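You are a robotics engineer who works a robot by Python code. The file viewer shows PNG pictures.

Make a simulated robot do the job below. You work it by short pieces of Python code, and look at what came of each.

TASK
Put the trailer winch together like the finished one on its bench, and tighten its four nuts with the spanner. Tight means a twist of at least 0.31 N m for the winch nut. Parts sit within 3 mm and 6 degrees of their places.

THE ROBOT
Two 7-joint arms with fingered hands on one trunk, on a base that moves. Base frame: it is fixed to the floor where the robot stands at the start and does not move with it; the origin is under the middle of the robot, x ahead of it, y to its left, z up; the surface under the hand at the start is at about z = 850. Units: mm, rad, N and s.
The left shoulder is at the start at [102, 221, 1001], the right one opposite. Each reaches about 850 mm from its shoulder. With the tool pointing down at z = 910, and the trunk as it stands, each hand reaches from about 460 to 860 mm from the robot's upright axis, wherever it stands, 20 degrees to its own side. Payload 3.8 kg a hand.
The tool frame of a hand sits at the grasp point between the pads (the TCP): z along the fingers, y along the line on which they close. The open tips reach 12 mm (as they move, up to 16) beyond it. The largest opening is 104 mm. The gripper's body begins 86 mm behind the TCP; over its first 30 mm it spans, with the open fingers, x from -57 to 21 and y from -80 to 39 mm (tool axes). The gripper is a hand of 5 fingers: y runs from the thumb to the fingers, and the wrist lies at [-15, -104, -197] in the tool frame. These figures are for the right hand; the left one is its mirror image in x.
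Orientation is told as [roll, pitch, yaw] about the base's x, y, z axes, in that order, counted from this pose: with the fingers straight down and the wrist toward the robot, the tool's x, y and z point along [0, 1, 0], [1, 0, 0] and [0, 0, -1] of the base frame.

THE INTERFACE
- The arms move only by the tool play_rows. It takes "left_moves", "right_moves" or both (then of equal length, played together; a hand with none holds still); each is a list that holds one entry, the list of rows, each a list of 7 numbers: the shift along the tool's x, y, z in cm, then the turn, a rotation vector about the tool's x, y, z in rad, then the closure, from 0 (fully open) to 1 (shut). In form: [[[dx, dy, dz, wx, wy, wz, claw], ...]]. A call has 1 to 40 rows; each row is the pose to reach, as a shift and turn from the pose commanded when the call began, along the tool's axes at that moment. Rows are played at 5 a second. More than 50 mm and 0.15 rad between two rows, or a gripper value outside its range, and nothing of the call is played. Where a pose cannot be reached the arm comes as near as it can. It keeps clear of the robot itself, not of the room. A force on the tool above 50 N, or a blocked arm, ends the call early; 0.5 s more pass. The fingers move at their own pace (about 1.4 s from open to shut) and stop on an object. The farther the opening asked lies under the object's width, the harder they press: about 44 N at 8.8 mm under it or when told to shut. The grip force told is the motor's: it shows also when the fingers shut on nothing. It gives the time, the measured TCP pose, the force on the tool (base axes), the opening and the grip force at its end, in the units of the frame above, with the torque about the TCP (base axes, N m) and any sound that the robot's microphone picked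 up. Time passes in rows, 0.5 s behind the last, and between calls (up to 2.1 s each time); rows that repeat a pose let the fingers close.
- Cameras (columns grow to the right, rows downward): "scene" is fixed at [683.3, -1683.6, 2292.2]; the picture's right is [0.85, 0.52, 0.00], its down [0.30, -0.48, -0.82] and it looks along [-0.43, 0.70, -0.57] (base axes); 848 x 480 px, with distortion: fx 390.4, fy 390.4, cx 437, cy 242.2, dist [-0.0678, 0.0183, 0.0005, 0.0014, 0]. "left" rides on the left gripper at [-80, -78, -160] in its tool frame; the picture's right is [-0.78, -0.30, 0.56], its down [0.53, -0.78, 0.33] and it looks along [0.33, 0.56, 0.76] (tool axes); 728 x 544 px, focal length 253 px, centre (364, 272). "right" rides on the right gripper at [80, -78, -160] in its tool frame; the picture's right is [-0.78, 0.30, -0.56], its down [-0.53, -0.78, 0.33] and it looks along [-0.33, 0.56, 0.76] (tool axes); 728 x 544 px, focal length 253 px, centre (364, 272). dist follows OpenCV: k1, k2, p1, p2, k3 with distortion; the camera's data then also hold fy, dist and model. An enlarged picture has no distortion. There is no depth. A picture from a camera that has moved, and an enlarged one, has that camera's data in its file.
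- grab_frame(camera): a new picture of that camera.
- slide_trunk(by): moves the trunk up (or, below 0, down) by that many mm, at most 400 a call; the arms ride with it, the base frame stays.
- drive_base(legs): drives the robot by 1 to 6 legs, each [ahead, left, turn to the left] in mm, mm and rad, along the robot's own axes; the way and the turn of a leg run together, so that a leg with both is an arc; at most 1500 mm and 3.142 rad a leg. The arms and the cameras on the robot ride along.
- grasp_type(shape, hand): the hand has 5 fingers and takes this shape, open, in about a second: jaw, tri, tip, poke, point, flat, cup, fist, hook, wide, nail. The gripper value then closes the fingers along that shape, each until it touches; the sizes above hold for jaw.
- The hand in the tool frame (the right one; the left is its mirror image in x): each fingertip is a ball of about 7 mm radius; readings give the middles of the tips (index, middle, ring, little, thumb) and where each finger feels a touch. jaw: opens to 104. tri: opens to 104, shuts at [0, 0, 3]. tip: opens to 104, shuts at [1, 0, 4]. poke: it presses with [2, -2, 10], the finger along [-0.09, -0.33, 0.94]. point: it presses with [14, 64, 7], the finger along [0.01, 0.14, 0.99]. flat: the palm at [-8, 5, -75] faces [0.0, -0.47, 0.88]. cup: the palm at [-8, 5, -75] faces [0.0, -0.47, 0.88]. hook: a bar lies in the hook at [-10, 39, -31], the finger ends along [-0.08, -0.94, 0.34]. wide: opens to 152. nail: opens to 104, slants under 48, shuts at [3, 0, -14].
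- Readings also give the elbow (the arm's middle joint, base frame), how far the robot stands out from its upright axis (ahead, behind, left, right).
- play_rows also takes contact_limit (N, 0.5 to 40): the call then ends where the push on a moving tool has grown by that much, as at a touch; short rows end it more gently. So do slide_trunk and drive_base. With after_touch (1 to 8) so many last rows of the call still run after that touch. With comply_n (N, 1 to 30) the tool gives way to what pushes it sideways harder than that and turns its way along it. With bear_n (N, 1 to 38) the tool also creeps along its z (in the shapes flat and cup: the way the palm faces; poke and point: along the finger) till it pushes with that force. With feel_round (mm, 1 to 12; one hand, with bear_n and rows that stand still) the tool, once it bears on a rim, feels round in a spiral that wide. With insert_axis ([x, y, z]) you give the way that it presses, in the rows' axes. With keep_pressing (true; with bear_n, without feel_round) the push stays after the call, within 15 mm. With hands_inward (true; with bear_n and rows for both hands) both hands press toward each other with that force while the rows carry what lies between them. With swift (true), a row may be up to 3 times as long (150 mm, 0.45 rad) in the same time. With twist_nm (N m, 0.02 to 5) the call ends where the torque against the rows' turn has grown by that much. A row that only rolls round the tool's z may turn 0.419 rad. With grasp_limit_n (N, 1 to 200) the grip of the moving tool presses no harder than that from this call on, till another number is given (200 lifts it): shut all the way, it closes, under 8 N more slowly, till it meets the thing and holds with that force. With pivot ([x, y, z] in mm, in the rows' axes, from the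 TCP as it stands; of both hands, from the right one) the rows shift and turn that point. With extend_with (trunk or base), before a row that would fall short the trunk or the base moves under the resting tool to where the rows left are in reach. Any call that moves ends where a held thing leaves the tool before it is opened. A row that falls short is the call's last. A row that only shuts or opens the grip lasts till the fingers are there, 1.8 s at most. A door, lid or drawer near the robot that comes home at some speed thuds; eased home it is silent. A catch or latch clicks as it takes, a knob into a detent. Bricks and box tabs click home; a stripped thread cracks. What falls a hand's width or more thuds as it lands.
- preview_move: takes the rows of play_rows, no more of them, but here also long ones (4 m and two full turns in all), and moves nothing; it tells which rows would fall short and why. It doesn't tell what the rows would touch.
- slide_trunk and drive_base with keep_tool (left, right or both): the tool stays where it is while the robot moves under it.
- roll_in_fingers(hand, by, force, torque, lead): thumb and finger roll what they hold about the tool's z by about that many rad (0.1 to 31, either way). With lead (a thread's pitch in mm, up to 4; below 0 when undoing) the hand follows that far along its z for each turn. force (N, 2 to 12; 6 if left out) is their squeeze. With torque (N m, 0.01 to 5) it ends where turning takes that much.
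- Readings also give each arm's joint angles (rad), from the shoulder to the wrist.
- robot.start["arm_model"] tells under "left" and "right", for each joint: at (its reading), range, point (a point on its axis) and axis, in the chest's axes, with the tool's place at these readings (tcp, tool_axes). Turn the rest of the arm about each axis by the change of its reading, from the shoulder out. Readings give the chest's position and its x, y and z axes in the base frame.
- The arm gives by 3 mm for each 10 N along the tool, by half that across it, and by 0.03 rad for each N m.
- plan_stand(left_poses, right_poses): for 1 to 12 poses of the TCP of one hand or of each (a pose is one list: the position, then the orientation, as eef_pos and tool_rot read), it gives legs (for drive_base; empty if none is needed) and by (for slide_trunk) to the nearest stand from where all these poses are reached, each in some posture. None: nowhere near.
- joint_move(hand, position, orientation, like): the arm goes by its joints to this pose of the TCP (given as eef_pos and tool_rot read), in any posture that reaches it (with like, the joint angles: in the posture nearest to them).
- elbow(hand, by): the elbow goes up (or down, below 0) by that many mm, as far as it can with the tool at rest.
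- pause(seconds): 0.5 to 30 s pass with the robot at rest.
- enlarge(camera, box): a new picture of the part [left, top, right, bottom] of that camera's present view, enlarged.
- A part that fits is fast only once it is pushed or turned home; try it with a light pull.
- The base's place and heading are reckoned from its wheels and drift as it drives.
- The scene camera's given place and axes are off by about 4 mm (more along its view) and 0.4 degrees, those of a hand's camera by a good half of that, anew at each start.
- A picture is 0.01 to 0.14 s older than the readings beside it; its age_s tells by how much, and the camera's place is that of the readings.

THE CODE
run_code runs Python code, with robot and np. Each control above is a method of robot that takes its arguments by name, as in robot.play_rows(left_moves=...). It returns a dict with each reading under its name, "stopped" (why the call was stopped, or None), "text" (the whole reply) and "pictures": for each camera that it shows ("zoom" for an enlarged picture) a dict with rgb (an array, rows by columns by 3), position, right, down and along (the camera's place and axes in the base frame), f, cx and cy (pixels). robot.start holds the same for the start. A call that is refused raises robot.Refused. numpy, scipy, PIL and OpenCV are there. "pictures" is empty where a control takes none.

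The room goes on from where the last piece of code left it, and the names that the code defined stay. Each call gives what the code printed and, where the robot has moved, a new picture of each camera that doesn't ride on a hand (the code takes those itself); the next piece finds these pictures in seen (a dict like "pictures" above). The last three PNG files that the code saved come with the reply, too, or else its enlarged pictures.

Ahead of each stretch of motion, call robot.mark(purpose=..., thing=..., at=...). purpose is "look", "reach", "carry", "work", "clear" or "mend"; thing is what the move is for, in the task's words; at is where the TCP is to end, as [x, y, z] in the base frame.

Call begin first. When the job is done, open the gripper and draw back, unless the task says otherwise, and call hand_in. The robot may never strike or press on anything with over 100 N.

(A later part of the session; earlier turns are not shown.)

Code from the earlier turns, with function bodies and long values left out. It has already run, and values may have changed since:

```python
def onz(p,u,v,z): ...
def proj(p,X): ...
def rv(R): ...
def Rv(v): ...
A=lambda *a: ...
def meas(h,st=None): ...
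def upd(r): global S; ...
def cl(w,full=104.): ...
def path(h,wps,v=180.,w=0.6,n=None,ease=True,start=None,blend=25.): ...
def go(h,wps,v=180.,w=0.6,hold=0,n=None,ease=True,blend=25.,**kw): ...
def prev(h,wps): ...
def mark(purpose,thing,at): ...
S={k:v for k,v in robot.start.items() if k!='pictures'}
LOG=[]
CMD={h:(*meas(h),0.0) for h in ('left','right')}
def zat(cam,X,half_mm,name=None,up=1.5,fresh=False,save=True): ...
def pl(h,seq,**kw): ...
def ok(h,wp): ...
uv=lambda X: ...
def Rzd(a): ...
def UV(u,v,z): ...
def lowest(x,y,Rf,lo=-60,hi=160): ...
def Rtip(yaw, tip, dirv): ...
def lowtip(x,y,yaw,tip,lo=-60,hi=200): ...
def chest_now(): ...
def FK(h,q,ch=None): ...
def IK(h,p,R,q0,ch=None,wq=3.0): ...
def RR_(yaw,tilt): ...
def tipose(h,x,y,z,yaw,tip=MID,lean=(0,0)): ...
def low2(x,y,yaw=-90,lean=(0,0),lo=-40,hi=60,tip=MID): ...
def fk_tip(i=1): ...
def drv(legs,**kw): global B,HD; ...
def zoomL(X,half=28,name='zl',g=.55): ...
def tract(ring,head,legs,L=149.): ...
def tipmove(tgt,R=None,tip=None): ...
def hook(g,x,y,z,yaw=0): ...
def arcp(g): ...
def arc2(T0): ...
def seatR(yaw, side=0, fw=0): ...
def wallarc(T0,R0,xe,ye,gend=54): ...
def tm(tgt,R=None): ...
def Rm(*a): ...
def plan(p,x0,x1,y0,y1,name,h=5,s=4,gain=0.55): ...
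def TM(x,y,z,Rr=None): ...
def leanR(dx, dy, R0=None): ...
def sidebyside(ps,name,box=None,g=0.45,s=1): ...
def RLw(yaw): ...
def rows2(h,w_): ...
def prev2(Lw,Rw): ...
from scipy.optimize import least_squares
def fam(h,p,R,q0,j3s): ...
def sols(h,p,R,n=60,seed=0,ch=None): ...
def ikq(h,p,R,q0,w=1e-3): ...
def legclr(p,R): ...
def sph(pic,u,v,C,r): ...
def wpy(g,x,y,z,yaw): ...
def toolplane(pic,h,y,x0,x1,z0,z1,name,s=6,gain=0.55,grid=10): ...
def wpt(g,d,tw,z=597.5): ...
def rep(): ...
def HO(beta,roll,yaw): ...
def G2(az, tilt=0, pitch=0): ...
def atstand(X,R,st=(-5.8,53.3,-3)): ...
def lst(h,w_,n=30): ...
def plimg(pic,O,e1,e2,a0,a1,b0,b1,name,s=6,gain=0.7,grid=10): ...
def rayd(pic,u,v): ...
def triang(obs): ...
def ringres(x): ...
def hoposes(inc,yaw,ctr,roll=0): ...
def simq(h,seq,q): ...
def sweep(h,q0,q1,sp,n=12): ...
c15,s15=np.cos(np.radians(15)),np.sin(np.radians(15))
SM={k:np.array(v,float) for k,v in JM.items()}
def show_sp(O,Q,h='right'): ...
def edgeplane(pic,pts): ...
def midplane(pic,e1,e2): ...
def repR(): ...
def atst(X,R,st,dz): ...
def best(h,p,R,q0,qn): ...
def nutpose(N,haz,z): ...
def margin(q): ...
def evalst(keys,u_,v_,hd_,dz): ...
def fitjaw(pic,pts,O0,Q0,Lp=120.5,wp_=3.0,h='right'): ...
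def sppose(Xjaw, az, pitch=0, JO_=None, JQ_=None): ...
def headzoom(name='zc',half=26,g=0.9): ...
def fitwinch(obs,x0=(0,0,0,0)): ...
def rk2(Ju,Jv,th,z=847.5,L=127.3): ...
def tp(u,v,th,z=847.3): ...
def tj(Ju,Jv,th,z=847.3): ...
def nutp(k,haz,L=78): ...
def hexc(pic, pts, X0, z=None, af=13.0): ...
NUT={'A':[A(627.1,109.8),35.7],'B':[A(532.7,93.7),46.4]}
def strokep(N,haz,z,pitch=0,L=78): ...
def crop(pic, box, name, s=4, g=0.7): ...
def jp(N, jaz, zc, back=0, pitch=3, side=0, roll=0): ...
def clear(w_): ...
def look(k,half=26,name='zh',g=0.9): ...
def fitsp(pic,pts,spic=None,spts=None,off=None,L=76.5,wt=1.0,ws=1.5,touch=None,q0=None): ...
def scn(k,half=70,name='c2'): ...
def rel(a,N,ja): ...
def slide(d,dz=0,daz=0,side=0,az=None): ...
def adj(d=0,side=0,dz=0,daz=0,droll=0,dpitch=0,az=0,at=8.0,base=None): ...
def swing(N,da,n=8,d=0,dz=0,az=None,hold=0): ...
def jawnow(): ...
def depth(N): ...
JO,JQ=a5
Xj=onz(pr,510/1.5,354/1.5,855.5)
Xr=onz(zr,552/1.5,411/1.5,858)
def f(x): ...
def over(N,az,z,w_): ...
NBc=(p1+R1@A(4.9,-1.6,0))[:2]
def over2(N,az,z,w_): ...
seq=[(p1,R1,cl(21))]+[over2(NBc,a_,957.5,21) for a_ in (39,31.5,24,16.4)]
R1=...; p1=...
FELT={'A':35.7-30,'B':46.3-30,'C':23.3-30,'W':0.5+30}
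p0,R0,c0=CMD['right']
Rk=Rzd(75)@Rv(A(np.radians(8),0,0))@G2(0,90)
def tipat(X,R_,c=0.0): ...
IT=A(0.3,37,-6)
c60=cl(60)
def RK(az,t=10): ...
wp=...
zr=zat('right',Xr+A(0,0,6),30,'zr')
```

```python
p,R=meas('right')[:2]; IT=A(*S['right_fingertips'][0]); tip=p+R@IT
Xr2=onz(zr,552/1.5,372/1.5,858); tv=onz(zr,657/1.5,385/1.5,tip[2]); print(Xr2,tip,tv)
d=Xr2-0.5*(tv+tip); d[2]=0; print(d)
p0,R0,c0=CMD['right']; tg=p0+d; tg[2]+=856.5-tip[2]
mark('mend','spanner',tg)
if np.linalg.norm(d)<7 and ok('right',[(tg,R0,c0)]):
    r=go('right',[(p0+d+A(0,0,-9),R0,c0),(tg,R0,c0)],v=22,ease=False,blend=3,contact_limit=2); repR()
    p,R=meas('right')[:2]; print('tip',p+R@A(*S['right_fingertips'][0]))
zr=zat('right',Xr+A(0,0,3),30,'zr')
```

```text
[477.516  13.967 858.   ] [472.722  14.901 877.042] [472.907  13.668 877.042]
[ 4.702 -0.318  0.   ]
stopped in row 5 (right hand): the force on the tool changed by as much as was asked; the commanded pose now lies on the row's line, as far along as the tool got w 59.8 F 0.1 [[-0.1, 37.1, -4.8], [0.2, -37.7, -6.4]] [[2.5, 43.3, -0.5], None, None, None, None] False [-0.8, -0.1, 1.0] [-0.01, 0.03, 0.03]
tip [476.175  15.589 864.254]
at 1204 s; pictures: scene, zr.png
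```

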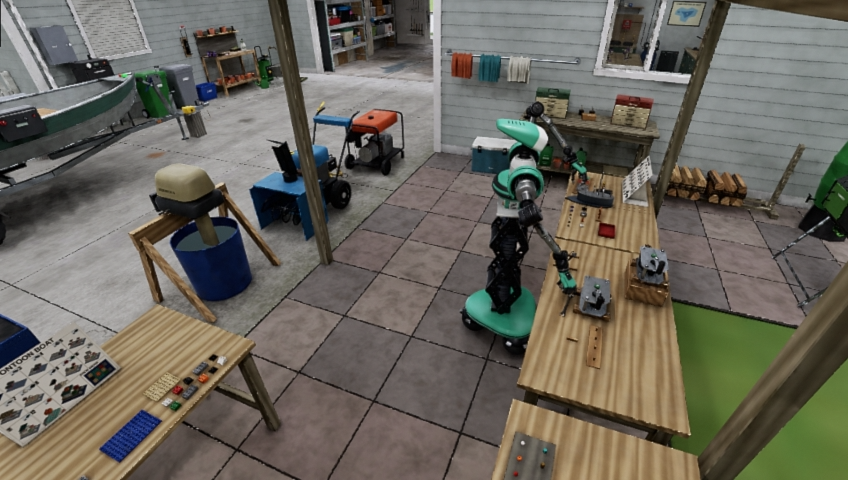

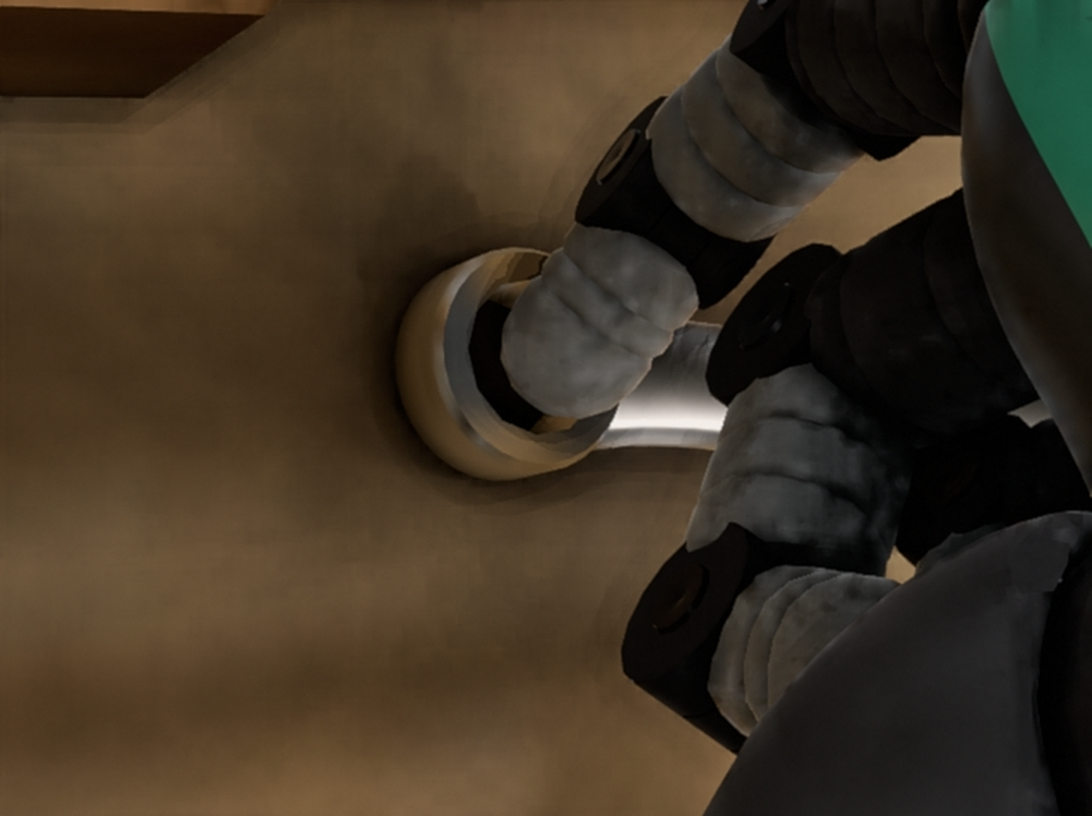

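```python
r0=uv(Xr2); j0=uv(Xj)+uv(Xr2)-uv(Xr)
pth=np.array([r0,(455,-60),(425,-58),(392,-70),(362,-96),(344,-128)])
def tract(pth,r0,j0,Lt=112):
    d=(j0-r0)/np.linalg.norm(j0-r0); P=r0+Lt*d; um=0
    for a_,b_ in zip(pth[:-1],pth[1:]):
        for t in np.linspace(0,1,30):
            q=a_+(b_-a_)*t; d=(P-q)/np.linalg.norm(P-q); P=q+Lt*d; J_=q+150*d; um=max(um,J_[0]+14)
    return np.degrees(np.arctan2(d[1],d[0])),J_,um
print(r0,tract(pth,r0,j0))
p0,R0,c0=CMD['right']; dl=p0-meas('right')[0]
azs=[65,62,55,46,38,30]
wp=[tipat(UV(*pth[0],861.8)+dl-R0@A(0,2.5,0),RK(65),c60)]+[tipat(UV(*q,861.3)+dl-RK(a_)@A(0,2.5,0)*A(1,1,0),RK(a_),c60) for q,a_ in zip(pth[1:],azs[1:])]
mark('mend','spanner',wp[-1][0])
if ok('right',wp):
    r=go('right',wp,v=70,w=0.5,blend=12); repR()
zs=zat('scene',UV(420,-160,852),130,'zs')
zr=zat('right',UV(420,-160,852),100,'zr')
```

```text
[472.687 -69.165] (np.float64(-17.217192305097324), array([ 487.278, -172.399]), np.float64(501.73626957603085))
None w 59.9 F 0.0 [[-0.1, 37.1, -4.8], [0.2, -37.7, -6.4]] [[-0.5, 43.2, -3.3], None, None, None, None] False [-0.3, 0.3, 0.2] [-0.03, -0.02, 0.03]
at 1207 s; pictures: scene, zs.png, zr.png
```

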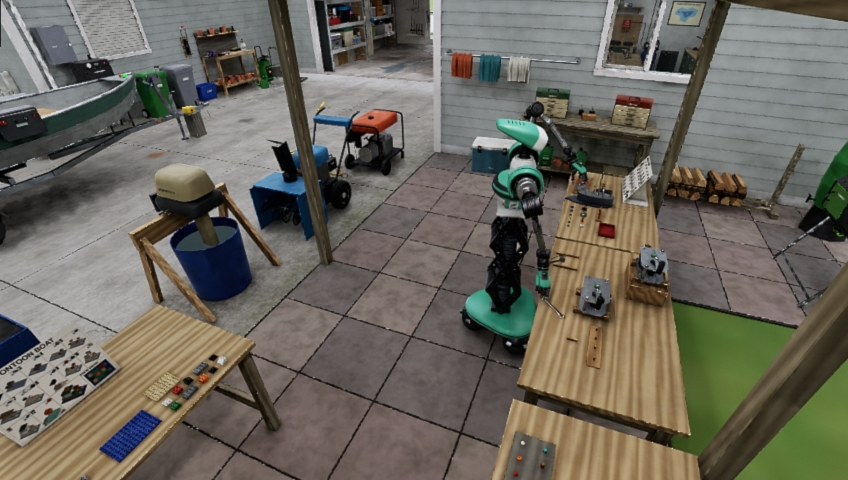

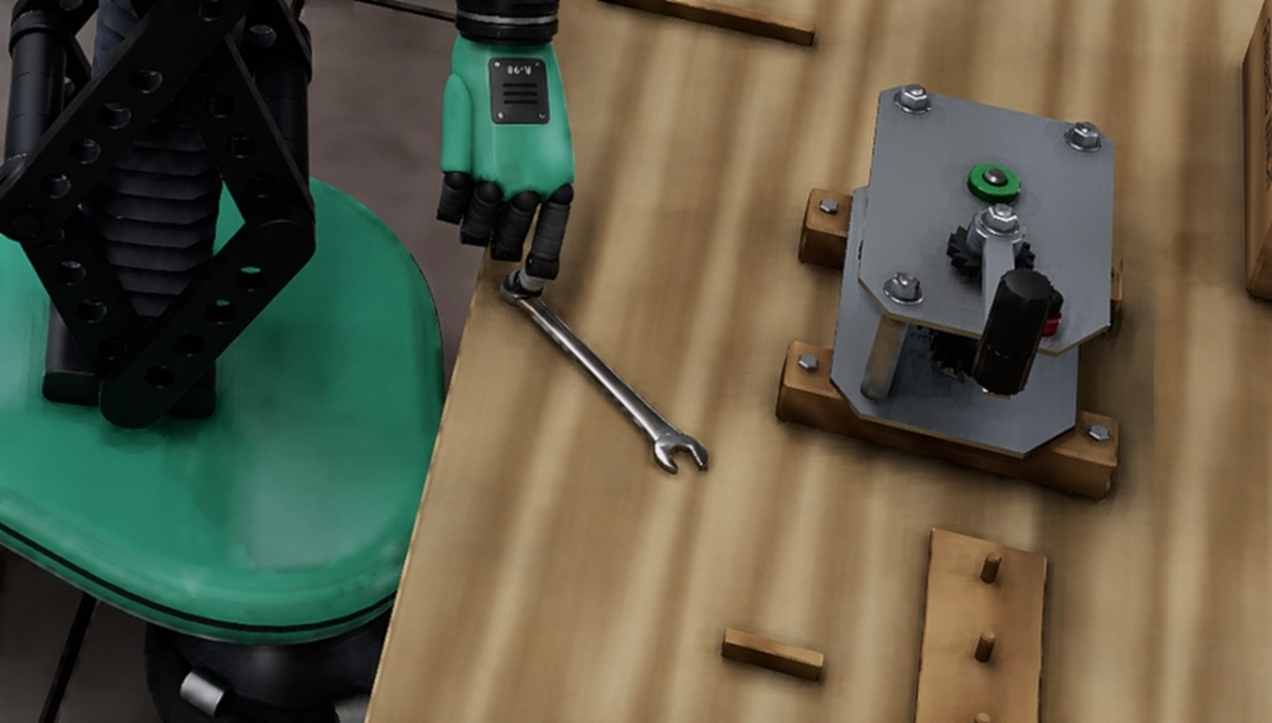

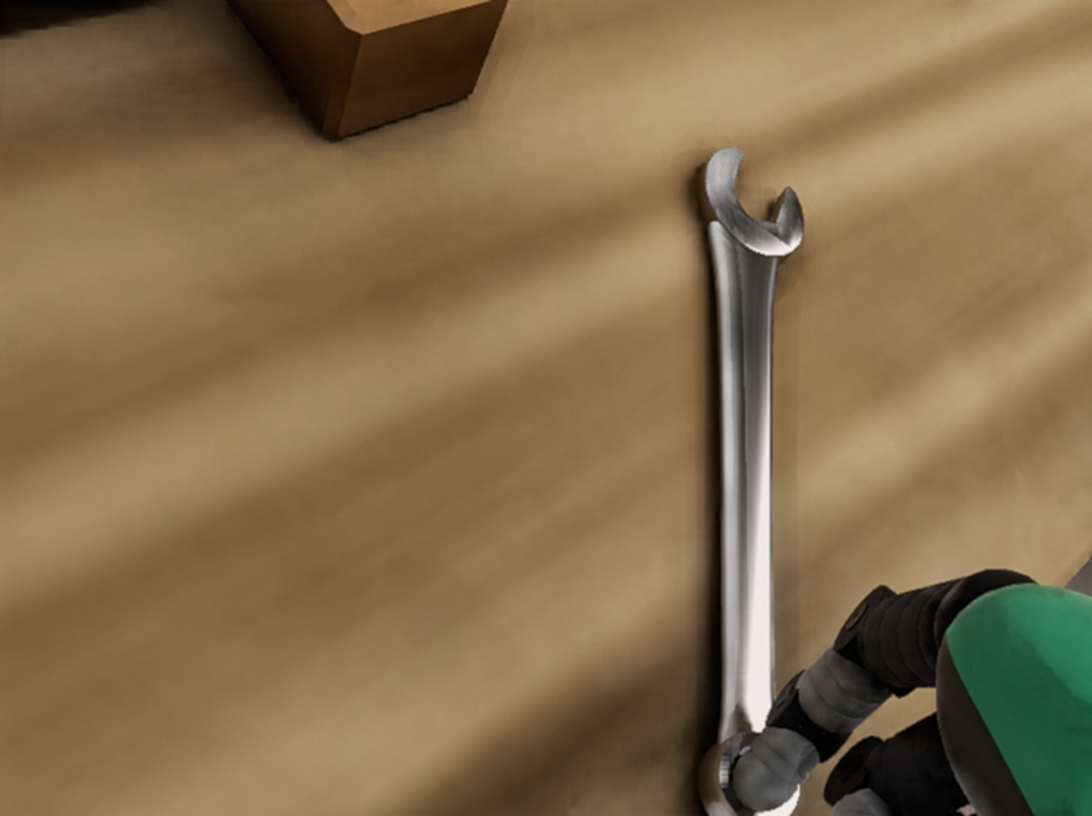

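```python
Xj=onz(zr,757/1.5,200/1.5,855.7); Xr=onz(zr,755/1.5,778/1.5,858); d=(Xj-Xr)*A(1,1,0); azs=np.degrees(np.arctan2(d[1],d[0])); print(uv(Xj),uv(Xr),np.linalg.norm(d),azs)
SG=-1
SM['ringT']=A(-150*c15,SG*150*s15,1.25); SM['tL']=A(10.0,6.9,0); SM['tR']=A(10.0,-6.9,0); SM['tLb']=SM['tL']+A(0,0,-4.4); SM['tRb']=SM['tR']+A(0,0,-4.4)
def pickpose(Xj,azs,L,z,w_=22):
    R_=G2(azs,90); T=A(Xj[0],Xj[1],0)-R_@A(L+4.6,-1.5,0); T[2]=z; return (T,R_,cl(w_))
p0,R0,c0=CMD['right']
hv=pickpose(Xj,azs,68,872)
wp=[(p0+A(0,0,18),R0,c0),(0.5*(p0+hv[0])*A(1,1,0)+A(0,0,888),G2(0,90),cl(36)),hv]
mark('reach','spanner',hv[0])
if ok('right',wp):
    r=go('right',wp,v=90,w=0.7,blend=12); print(meas('right')[0]); repR()
zs=zat('right',hv[0]*A(1,1,0)+hv[1]@A(28,0,0)+A(0,0,853),75,'zs')
```

```text
[ 447.379 -233.641] [ 342.224 -128.108] 148.97905535264195 -35.10288287705146
[ 419.7 -110.9  872.1]
None w 22.7 F 0.1 [[2.7, 17.9, -14.4], [1.6, -18.4, -15.1]] no touch False [0.1, -0.2, -0.2] [0.03, 0.02, -0.02]
at 1210 s; pictures: scene, zs.png
```

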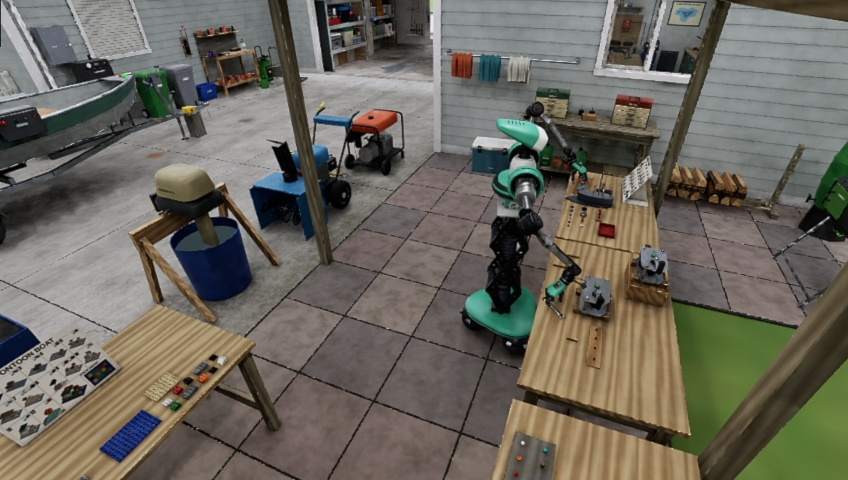

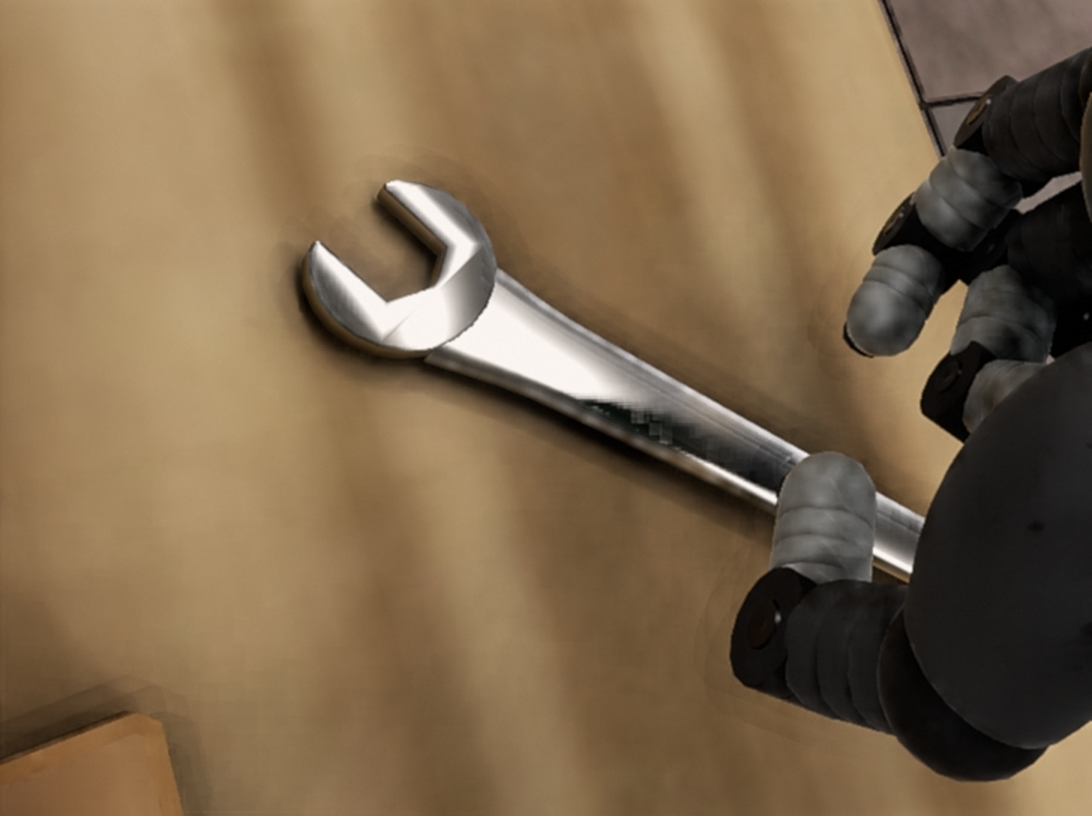

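```python
def benchfit(pic,pts,far,near,x0):
    p,R=meas('right')[:2]
    def f(x):
        Q=Rzd(x[2]); O=A(x[0],x[1],855.9)
        return np.concatenate([proj(pic,O+Q@SM[k]).ravel()*1.5-A(*q) for k,q in pts.items()])
    s=least_squares(f,x0); Oj=A(s.x[0],s.x[1],855.9)
    F_=np.array([R.T@(onz(pic,u/1.5,v/1.5,854.3)-p) for u,v in far]); N_=np.array([R.T@(onz(pic,u/1.5,v/1.5,852)-p) for u,v in near])
    k=0.5*(np.polyfit(F_[:,0],F_[:,1],1)+np.polyfit(N_[:,0],N_[:,1],1)); jt=R.T@(Oj-p)
    hz=np.degrees(np.arctan2(R[1,0],R[0,0]))
    print('jaw',s.x.round(1),s.fun.round(1),'in tool',jt.round(1),'mid line',k.round(3),'at jaw',np.polyval(k,jt[0]).round(1),'shank az',(hz-np.degrees(np.arctan(k[0]))).round(1))
    return jt,k,hz-np.degrees(np.arctan(k[0])),Oj,s.x[2]
def pinch(jt,k,azs,L=68):
    p0,R0,c0=CMD['right']; x=jt[0]-L; Rs=G2(azs,90); T=p0+R0@A(x,np.polyval(k,x),0)-Rs@A(4.6,-1.3,0); T[2]=840
    mark('reach','spanner',T)
    wp=[(A(T[0],T[1],857),Rs,cl(22)),(T,Rs,cl(22))]
    if ok('right',wp):
        r=go('right',wp,v=25,ease=False,blend=5,contact_limit=2); pm=meas('right')[0]; print(pm)
        if 840.5<pm[2]<846:
            p1=CMD['right'][0]
            r=pl('right',[(p1,Rs,1.0)]*3,bear_n=3,grasp_limit_n=6.0); print(meas('right')[0]); repR(); return True
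    return False
jt,k,azs,Oj,jaz=benchfit(zs,dict(tL=(317,241),cL=(388,303),cR=(443,250),tR=(384,187)),[(600,336),(680,385),(805,453),(922,517)],[(580,424),(660,460),(775,515),(908,581)],[Xj[0],Xj[1],-50])
if abs(np.polyval(k,4))<6 and abs(jt[0]-72)<8: pinch(jt,k,azs)
p,R=meas('right')[:2]
zs=zat('right',p+R@A(40,0,-10),60,'zs')
```

```text
jaw [ 483.8 -149.3  -49.4] [ 1.1  0.4 -2.4 -0.6  2.2 -1.5 -0.9  1.7] in tool [74.5 -5.5 16.4] mid line [-0.04  -4.799] at jaw -7.8 shank az -32.8
[ 425.  -110.8  844. ]
[ 425.  -110.5  844. ]
None w 9.0 F 5.3 [[3.1, 10.9, -14.6], [3.3, -12.2, -15.9]] [[4.4, 6.0, -12.2], None, None, None, [3.3, -8.0, -12.1]] False [0.2, 0.6, 3.2] [0.02, -0.01, -0.01]
at 1214 s; pictures: scene, zs.png
```

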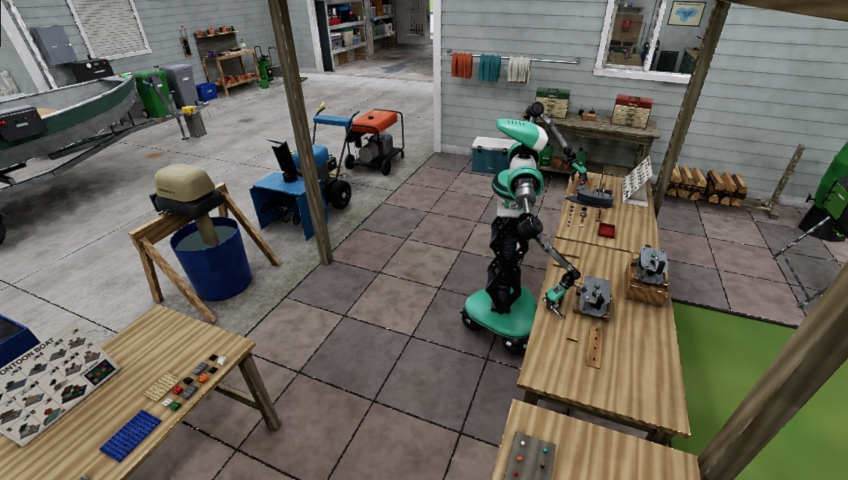

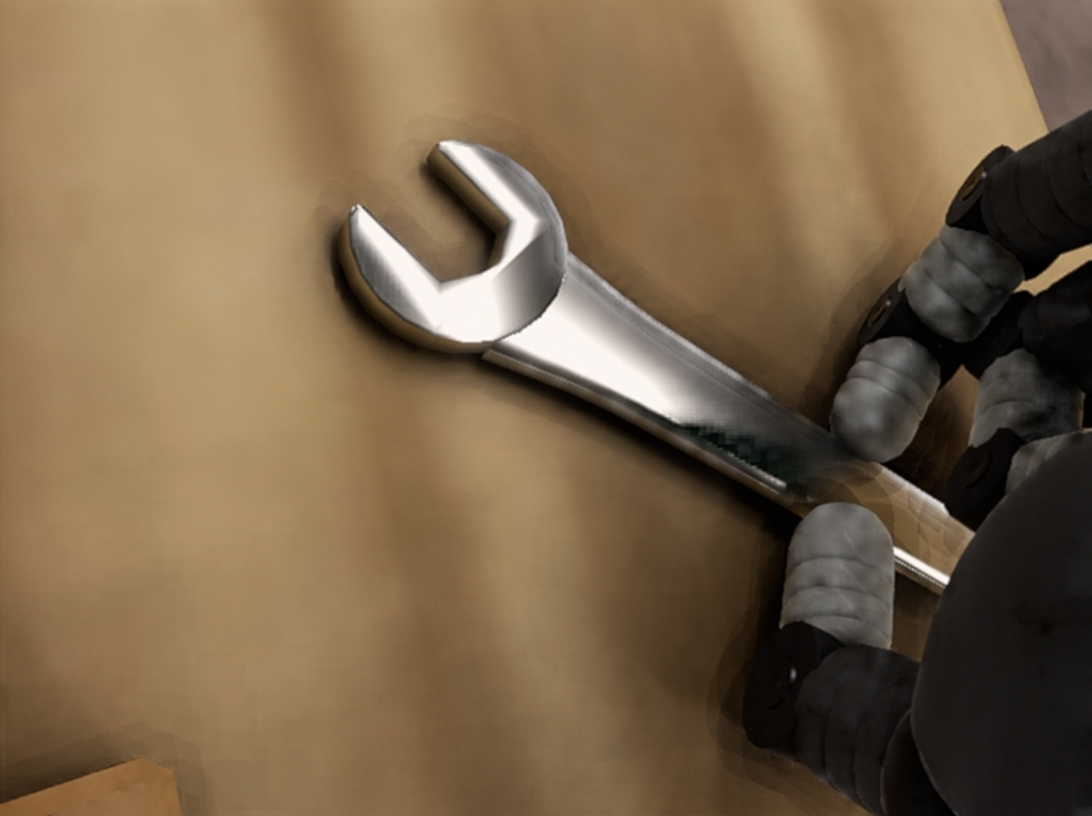

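```python
LP=68.0
def fitsp(pic,pts,spic=None,spts=None,off=None,L=None,wt=1.0,ws=1.5,touch=None,q0=None):
    L=LP if L is None else L
    p_,R_=meas('right')[:2]; t=touch or S['right_touch']; pin=0.5*(A(*t[0])+A(*t[4]))+A(1.3,0,0)
    O0,Q0=(JO,JQ) if q0 is None else q0
    def f(x):
        Q=Rv(x[3:6])@Q0; O=O0+x[:3]; W=lambda k:p_+R_@(O+Q@SM[k])
        e=[(proj(pic,W(k)).ravel()*1.5-A(u,v))/2 for k,(u,v) in pts.items()]
        if spic is not None: e+=[ws*(proj(spic,W(k)).ravel()*1.5-A(u,v)+x[6:8]) for k,(u,v) in spts.items()]
        e.append(1e-3*x[6:8] if off is None else 3*(x[6:8]-off))
        m_=Rzd(SG*15)@(Q.T@(pin-O))-A(-L,0,-2.75)
        return np.r_[np.concatenate(e),wt*m_*A(0.4,1,1)]
    s=least_squares(f,np.zeros(8)); O=O0+s.x[:3]; Q=Rv(s.x[3:6])@Q0; a=Q@Rzd(-SG*15)@A(1,0,0); b=Q@Rzd(-SG*15)@A(0,1,0)
    print('res',s.fun.round(1),'off',s.x[6:8].round(1)); print('jaw in tool',O.round(1),'droop %.1f yaw %.1f roll %.1f'%(np.degrees(np.arcsin(a[2])),np.degrees(np.arctan2(a[1],a[0])),-np.degrees(np.arcsin(b[2]))))
    Qw=R_@Q; print('world jaw',(p_+R_@O).round(1),'jaw az %.1f  jaw pitch(down) %.1f  jaw roll(left up) %.1f'%(np.degrees(np.arctan2(Qw[1,0],Qw[0,0])),-np.degrees(np.arcsin(Qw[2,0])),np.degrees(np.arcsin(Qw[2,1]))))
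    return O,Q
def nominal(droop=9,roll=-14,yaw=-1,L=None):
    L=LP if L is None else L
    Qs=G2(0,90).T@Rzd(-yaw)@Rv(A(0,np.radians(droop),0))@Rv(A(np.radians(roll),0,0))
    return A(4.6,-2.3,-8.6)+Qs@A(L,0,2.75),Qs@Rzd(SG*15)
JO,JQ=nominal(); print(JO)
NUT['C'][0]=A(566.8,-77.2); N=NUT['C'][0]; jb=FELT['C']
p0,R0,c0=CMD['right']
pre=jp(N,jb,976,back=24,pitch=5); mid=jp(N,jb-18,972,back=72,pitch=5)
ps=[(A(p0[0],p0[1],z),R0,1.0) for z in (848,856,864,873)]
wp=[(A(p0[0]-2,p0[1]+4,915),Rv(0.35*rv(mid[1]@R0.T))@R0,1.0),mid,jp(N,jb-2,981,back=36,pitch=5),pre]
for w_ in wp: print(w_[0].round(1),uv(w_[0]+w_[1]@JO),(w_[0]+w_[1]@JO)[2].round(1))
mark('carry','spanner',pre[0])
ps+=path('right',wp,80,0.5,start=ps[-1],blend=15)
if ok('right',ps):
    r=pl('right',ps); print(meas('right')[0],len(ps)); repR()
zh=look('C',30); zc3=scn('C')
```

```text
[72.158 -4.145 -0.598]
[ 422.6 -106.3  915. ] [ 458.623 -216.955] 916.8
[430.7 -34.8 968.6] [ 485.786 -133.599] 974.7
[459.8 -79.4 977.6] [ 510.911 -162.986] 983.7
[471.9 -84.5 972.6] [ 522.025 -167.623] 978.7
[472.2 -85.  973.2] 20
None w 4.8 F 5.8 [[2.5, 8.8, -13.8], [2.4, -13.1, -13.7]] [[3.6, 3.9, -10.4], None, None, None, [1.1, -8.4, -6.9]] False [0.7, -0.9, -0.4] [-0.01, 0.0, -0.02]
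{'tL': (513, 455), 'cL': (669, 585), 'cR': (803, 450), 'tR': (657, 321), 'cRb': (799, 463), 'tRb': (657, 337)}
stud pred [717.  371.6] crop origin 636 326
at 1218 s; pictures: scene, zh.png, c2.png
```

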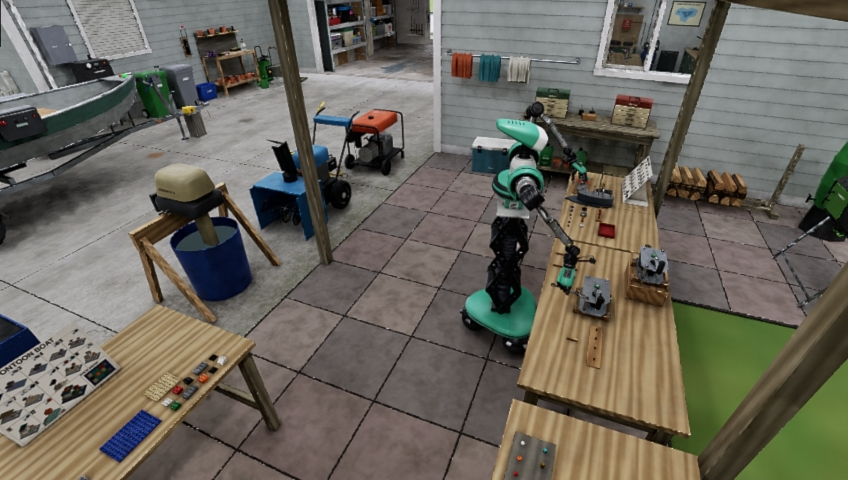

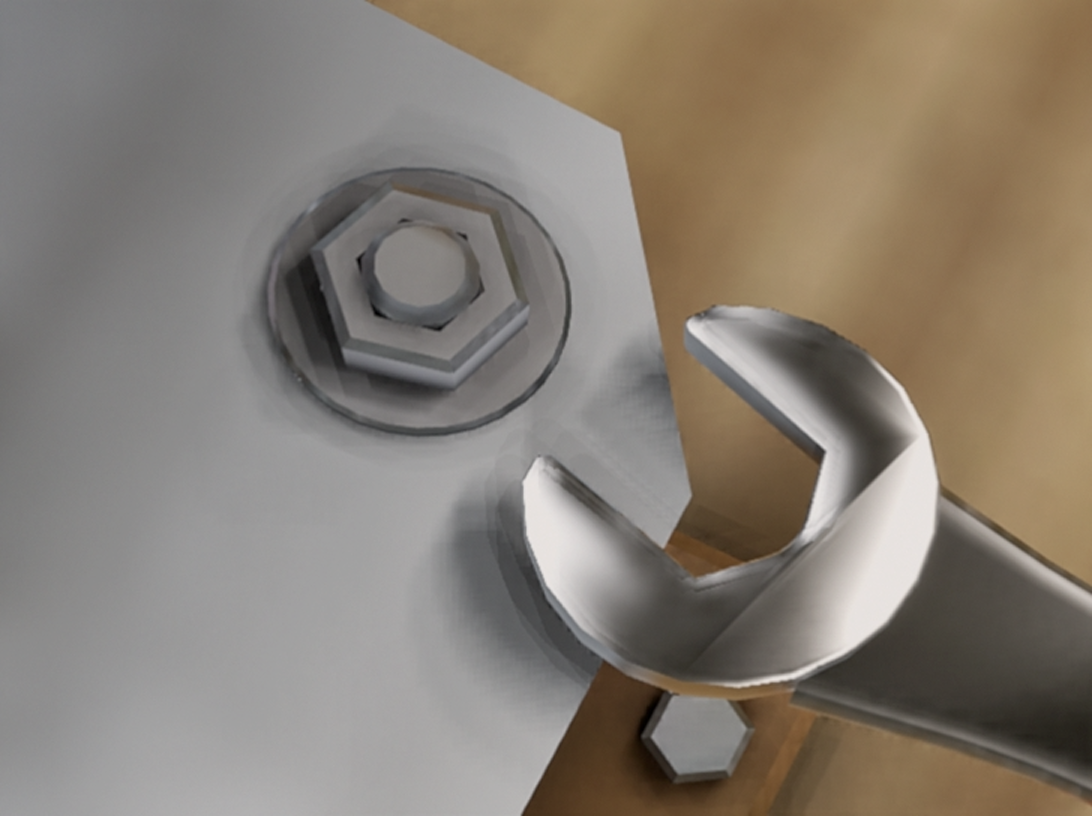

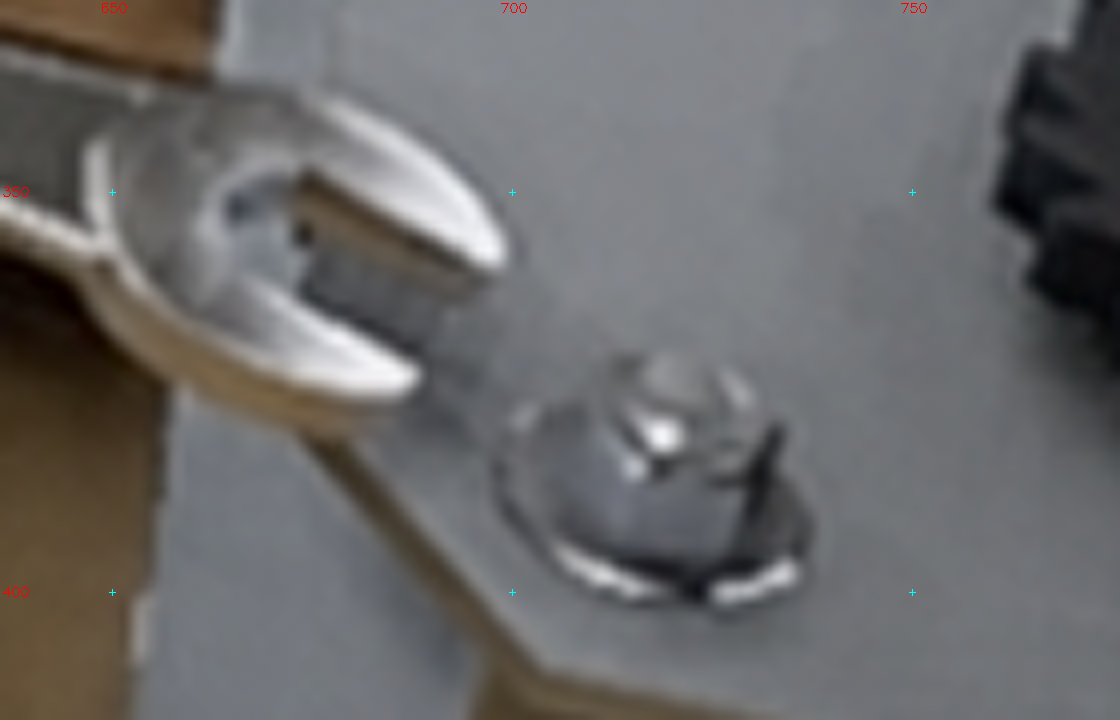

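```python
ZO=lambda k: 32.0 if k=='W' else 0.0
def fit(k,hexp,stud,pts,sstud,spts,L=None):
    global JO,JQ
    hx=hexc(zh,hexp,A(*NUT[k][0],970+ZO(k)),970+ZO(k)); st=onz(zh,stud[0]/1.5,stud[1]/1.5,973+ZO(k))
    off=A(*sstud)-proj(zc3,st).ravel()*1.5
    JO,JQ=fitsp(zh,pts,zc3,spts,off=off,L=L)
    NUT[k]=[hx[0][:2],hx[1]]; J,jz=jawnow(); fa=hx[1]+30; fa-=60*np.round((fa-jz)/60)
    print('nut',hx[0].round(1),'visible edges %.1f felt %.1f res %s'%(hx[1],fa,hx[2]),'stud',st.round(1)); rel((JO,JQ),hx[0],fa); return fa
def tgt(k,fa,zc,back,pitch=5,roll=0,side=0):
    w_=jp(NUT[k][0],fa,zc+ZO(k),back=back,pitch=pitch,roll=roll,side=side); p_,R_=meas('right')[:2]; p0,R0,_=CMD['right']
    return (w_[0]+0.5*(p0-p_),w_[1],1.0)
fa=fit('C',[(391,183),(496,208),(530,303),(456,371),(342,348),(311,253)],(420,267),dict(tL=(542,456),cL=(695,577),cR=(826,451),tR=(686,324),cRb=(821,462),tRb=(686,345)),(720,372.5),dict(tL=(699,359.5),cL=(674,347),tR=(689,372),cR=(665,360)))
```

```text
res [ 1.6 -1.2 -1.3  0.2 -1.7 -1.3 -1.3  0.9  0.5  0.7  0.  -0.7 -3.3 -0.1  0.2 -0.9 -2.3  0.2 -0.1 -1.7  2.7  1.3 -0.1  1.4  1.2] off [19.8 -8.1]
jaw in tool [70.6 -0.7  4.3] droop 12.4 yaw 0.5 roll -13.3
world jaw [542.5 -77.3 973.4] jaw az -7.6  jaw pitch(down) 8.9  jaw roll(left up) -0.6
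nut [567.8 -77.5 970. ] visible edges 24.2 felt -5.8 res 2.9 stud [567.9 -77.5 973. ]
tL [-15.1   4.2 971.8] tLb [-15.8   4.2 967.5] tR [-15.5  -9.5 971.9] tRb [-16.2  -9.6 967.6] cL [-28.8   4.5 974. ] cR [-29.2  -9.  974.1]
at 1218 s; pictures: none, as the robot has not moved
```

```python
fa=-6.6
wp=[tgt('C',fa,969.5,19),tgt('C',fa,967.8,15.0)]
mark('carry','spanner',wp[-1][0])
if ok('right',wp):
    r=go('right',wp,v=22,w=0.3,blend=3); print(meas('right')[0]); repR()
zh=look('C',24); zc3=scn('C')
```

```text
[482.1 -84.4 966.5]
None w 4.8 F 5.8 [[2.5, 8.8, -13.8], [2.4, -13.1, -13.7]] [[2.3, 4.0, -10.3], None, None, None, [0.9, -8.6, -7.3]] False [0.3, -1.5, -0.3] [0.01, -0.01, 0.02]
{'tL': (460, 437), 'cL': (607, 562), 'cR': (739, 433), 'tR': (599, 309), 'cRb': (738, 448), 'tRb': (602, 327)}
stud pred [714.8 372.8] crop origin 634 327
at 1220 s; pictures: scene, zh.png, c2.png
```

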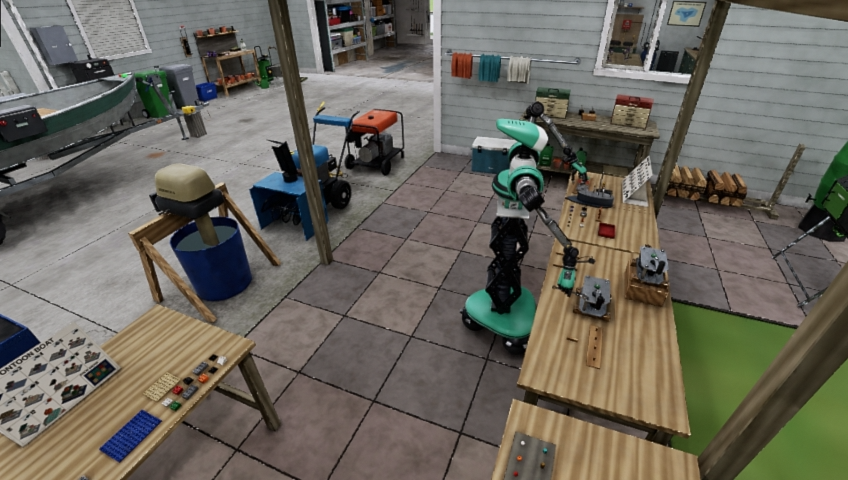

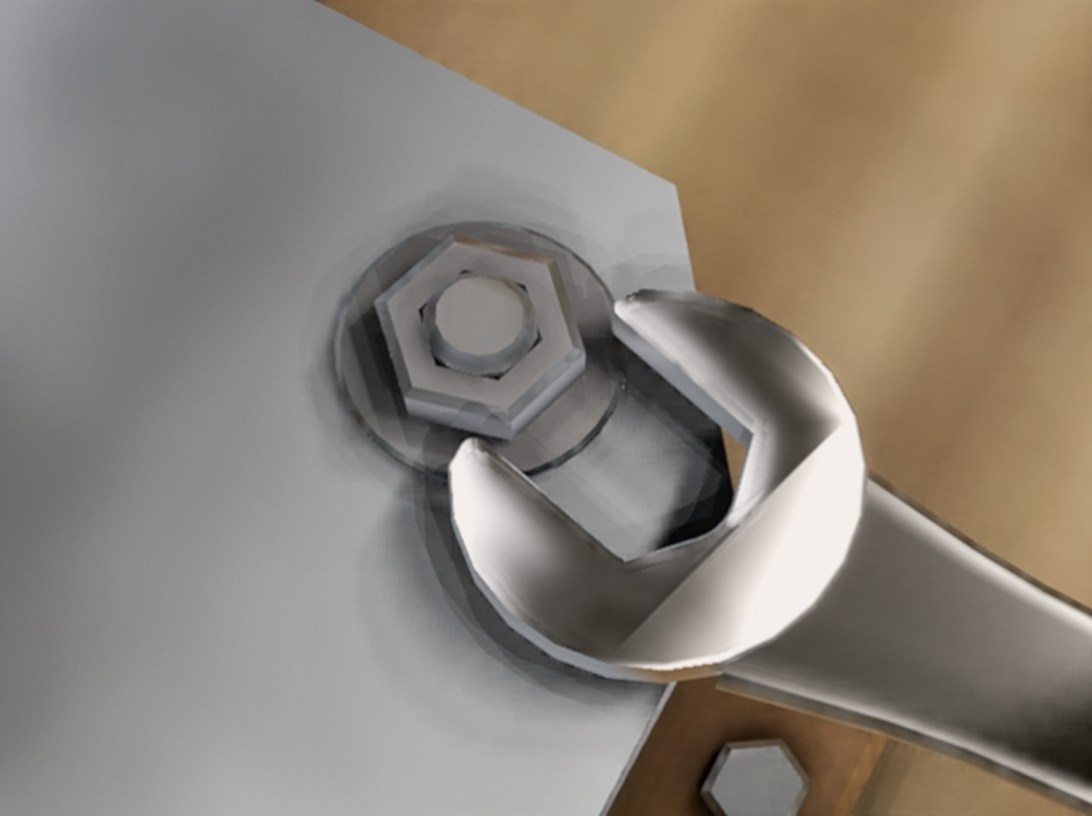

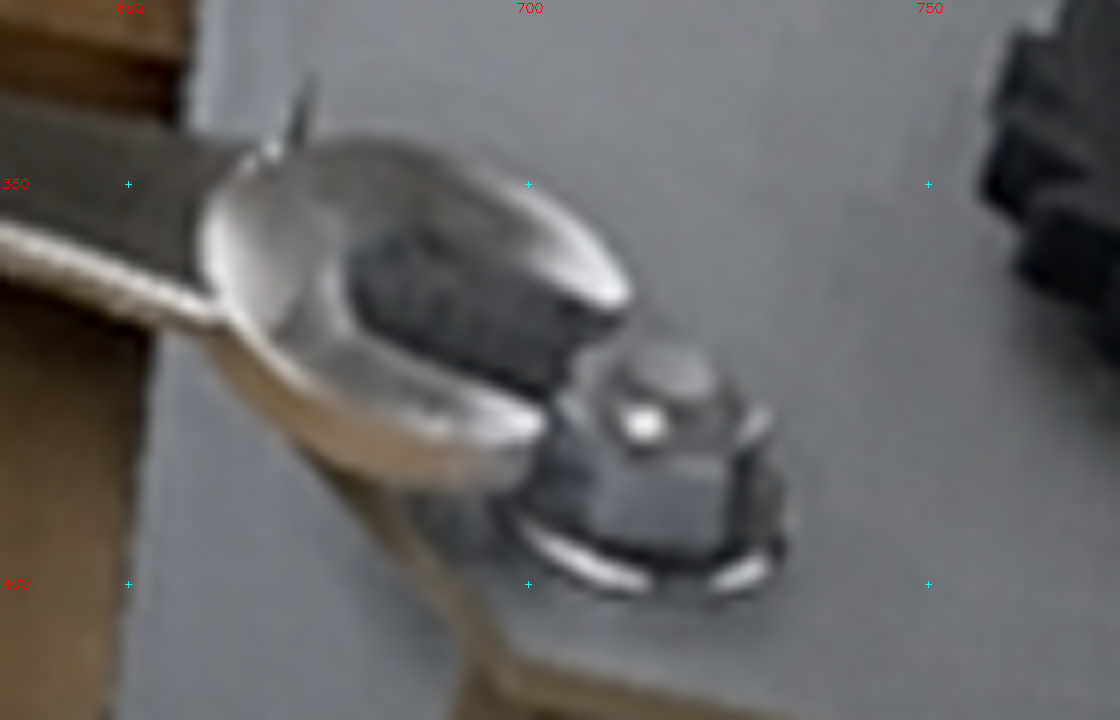

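```python
fa_=fit('C',[(454,235),(554,260),(586,352),(514,418),(404,397),(375,302)],(479,316),dict(tL=(473,437),cL=(624,561),cR=(752,434),tR=(615,307),cRb=(748,446),tRb=(616,329)),(718,373.5),dict(tL=(713,365),cL=(688,355),tR=(703,378.5),cR=(678,368)))
def slidein(k,fa,zc=967.0,lim=2.5,end=0.5,v=10):
    p_,R_=meas('right')[:2]; N=A(*NUT[k][0],0); J,jz=jawnow(); e=Rzd(-fa)@(J-N); et=Rzd(-fa)@(p_+R_@(JO+JQ@A(8,0,-2.75))-N)
    Qw=R_@JQ; rl=np.degrees(np.arcsin(Qw[2,1])); pt=-np.degrees(np.arcsin(Qw[2,0]))
    dz=zc+ZO(k)-8*np.sin(np.radians(pt))-et[2]
    print('back %.1f side %.1f dz %.1f daz %.1f roll %.1f'%(e[0],et[1],dz,fa-jz,rl))
    kw=dict(daz=fa-jz,droll=-rl,az=fa); d0=max(-e[0]-14.6,0.3)
    wp=[adj(d0,-et[1],min(dz,0)*0.5+max(dz,0),**kw),adj(-e[0]-end,-et[1],dz,**kw)]
    mark('work','nut',wp[-1][0]); pm=p_
    if ok('right',wp):
        r=go('right',wp,v=v,w=0.15,blend=0.5,contact_limit=lim,ease=False); print('moved',(Rzd(-fa)@(meas('right')[0]-pm)).round(1)); repR()
J,jz=jawnow()
if abs(jz-fa)<3 and abs(J[2]-971)<3: slidein('C',fa,zc=967.4)
zh=look('C',24); zc3=scn('C')
```

```text
res [ 0.4 -0.6 -1.4 -0.   0.2 -0.6 -0.7  0.9  1.5  1.  -0.4 -0.9 -1.9  1.1  0.2 -1.5 -0.8  1.   1.6 -1.3  0.5  0.4 -0.   1.8  1.5] off [22.5 -7.3]
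jaw in tool [69.8 -0.2  3.9] droop 12.0 yaw 0.5 roll -12.5
world jaw [551.3 -76.4 971.9] jaw az -6.9  jaw pitch(down) 4.8  jaw roll(left up) 1.0
nut [566.8 -77.8 970. ] visible edges 23.8 felt -6.2 res 4.0 stud [567.  -77.8 973. ]
tL [ -5.5   6.5 971.1] tLb [ -5.9   6.6 966.8] tR [ -5.7  -7.3 970.9] tRb [ -6.   -7.2 966.5] cL [-19.4   6.5 972.3] cR [-19.5  -7.  972.1] 
back -15.6 side -0.4 dz -1.7 daz 0.3 roll 1.0
moved [15.   0.  -2.8]
None w 4.7 F 5.5 [[2.5, 8.8, -13.8], [2.4, -13.1, -13.7]] [[1.8, 4.3, -10.3], None, None, None, [-0.9, -7.9, -7.3]] False [-1.1, 0.3, -0.7] [0.0, -0.03, -0.02]
{'tL': (385, 375), 'cL': (530, 498), 'cR': (658, 372), 'tR': (522, 251), 'cRb': (657, 388), 'tRb': (523, 269)}
stud pred [716.8 372.3] crop origin 636 327
at 1222 s; pictures: scene, zh.png, c2.png
```

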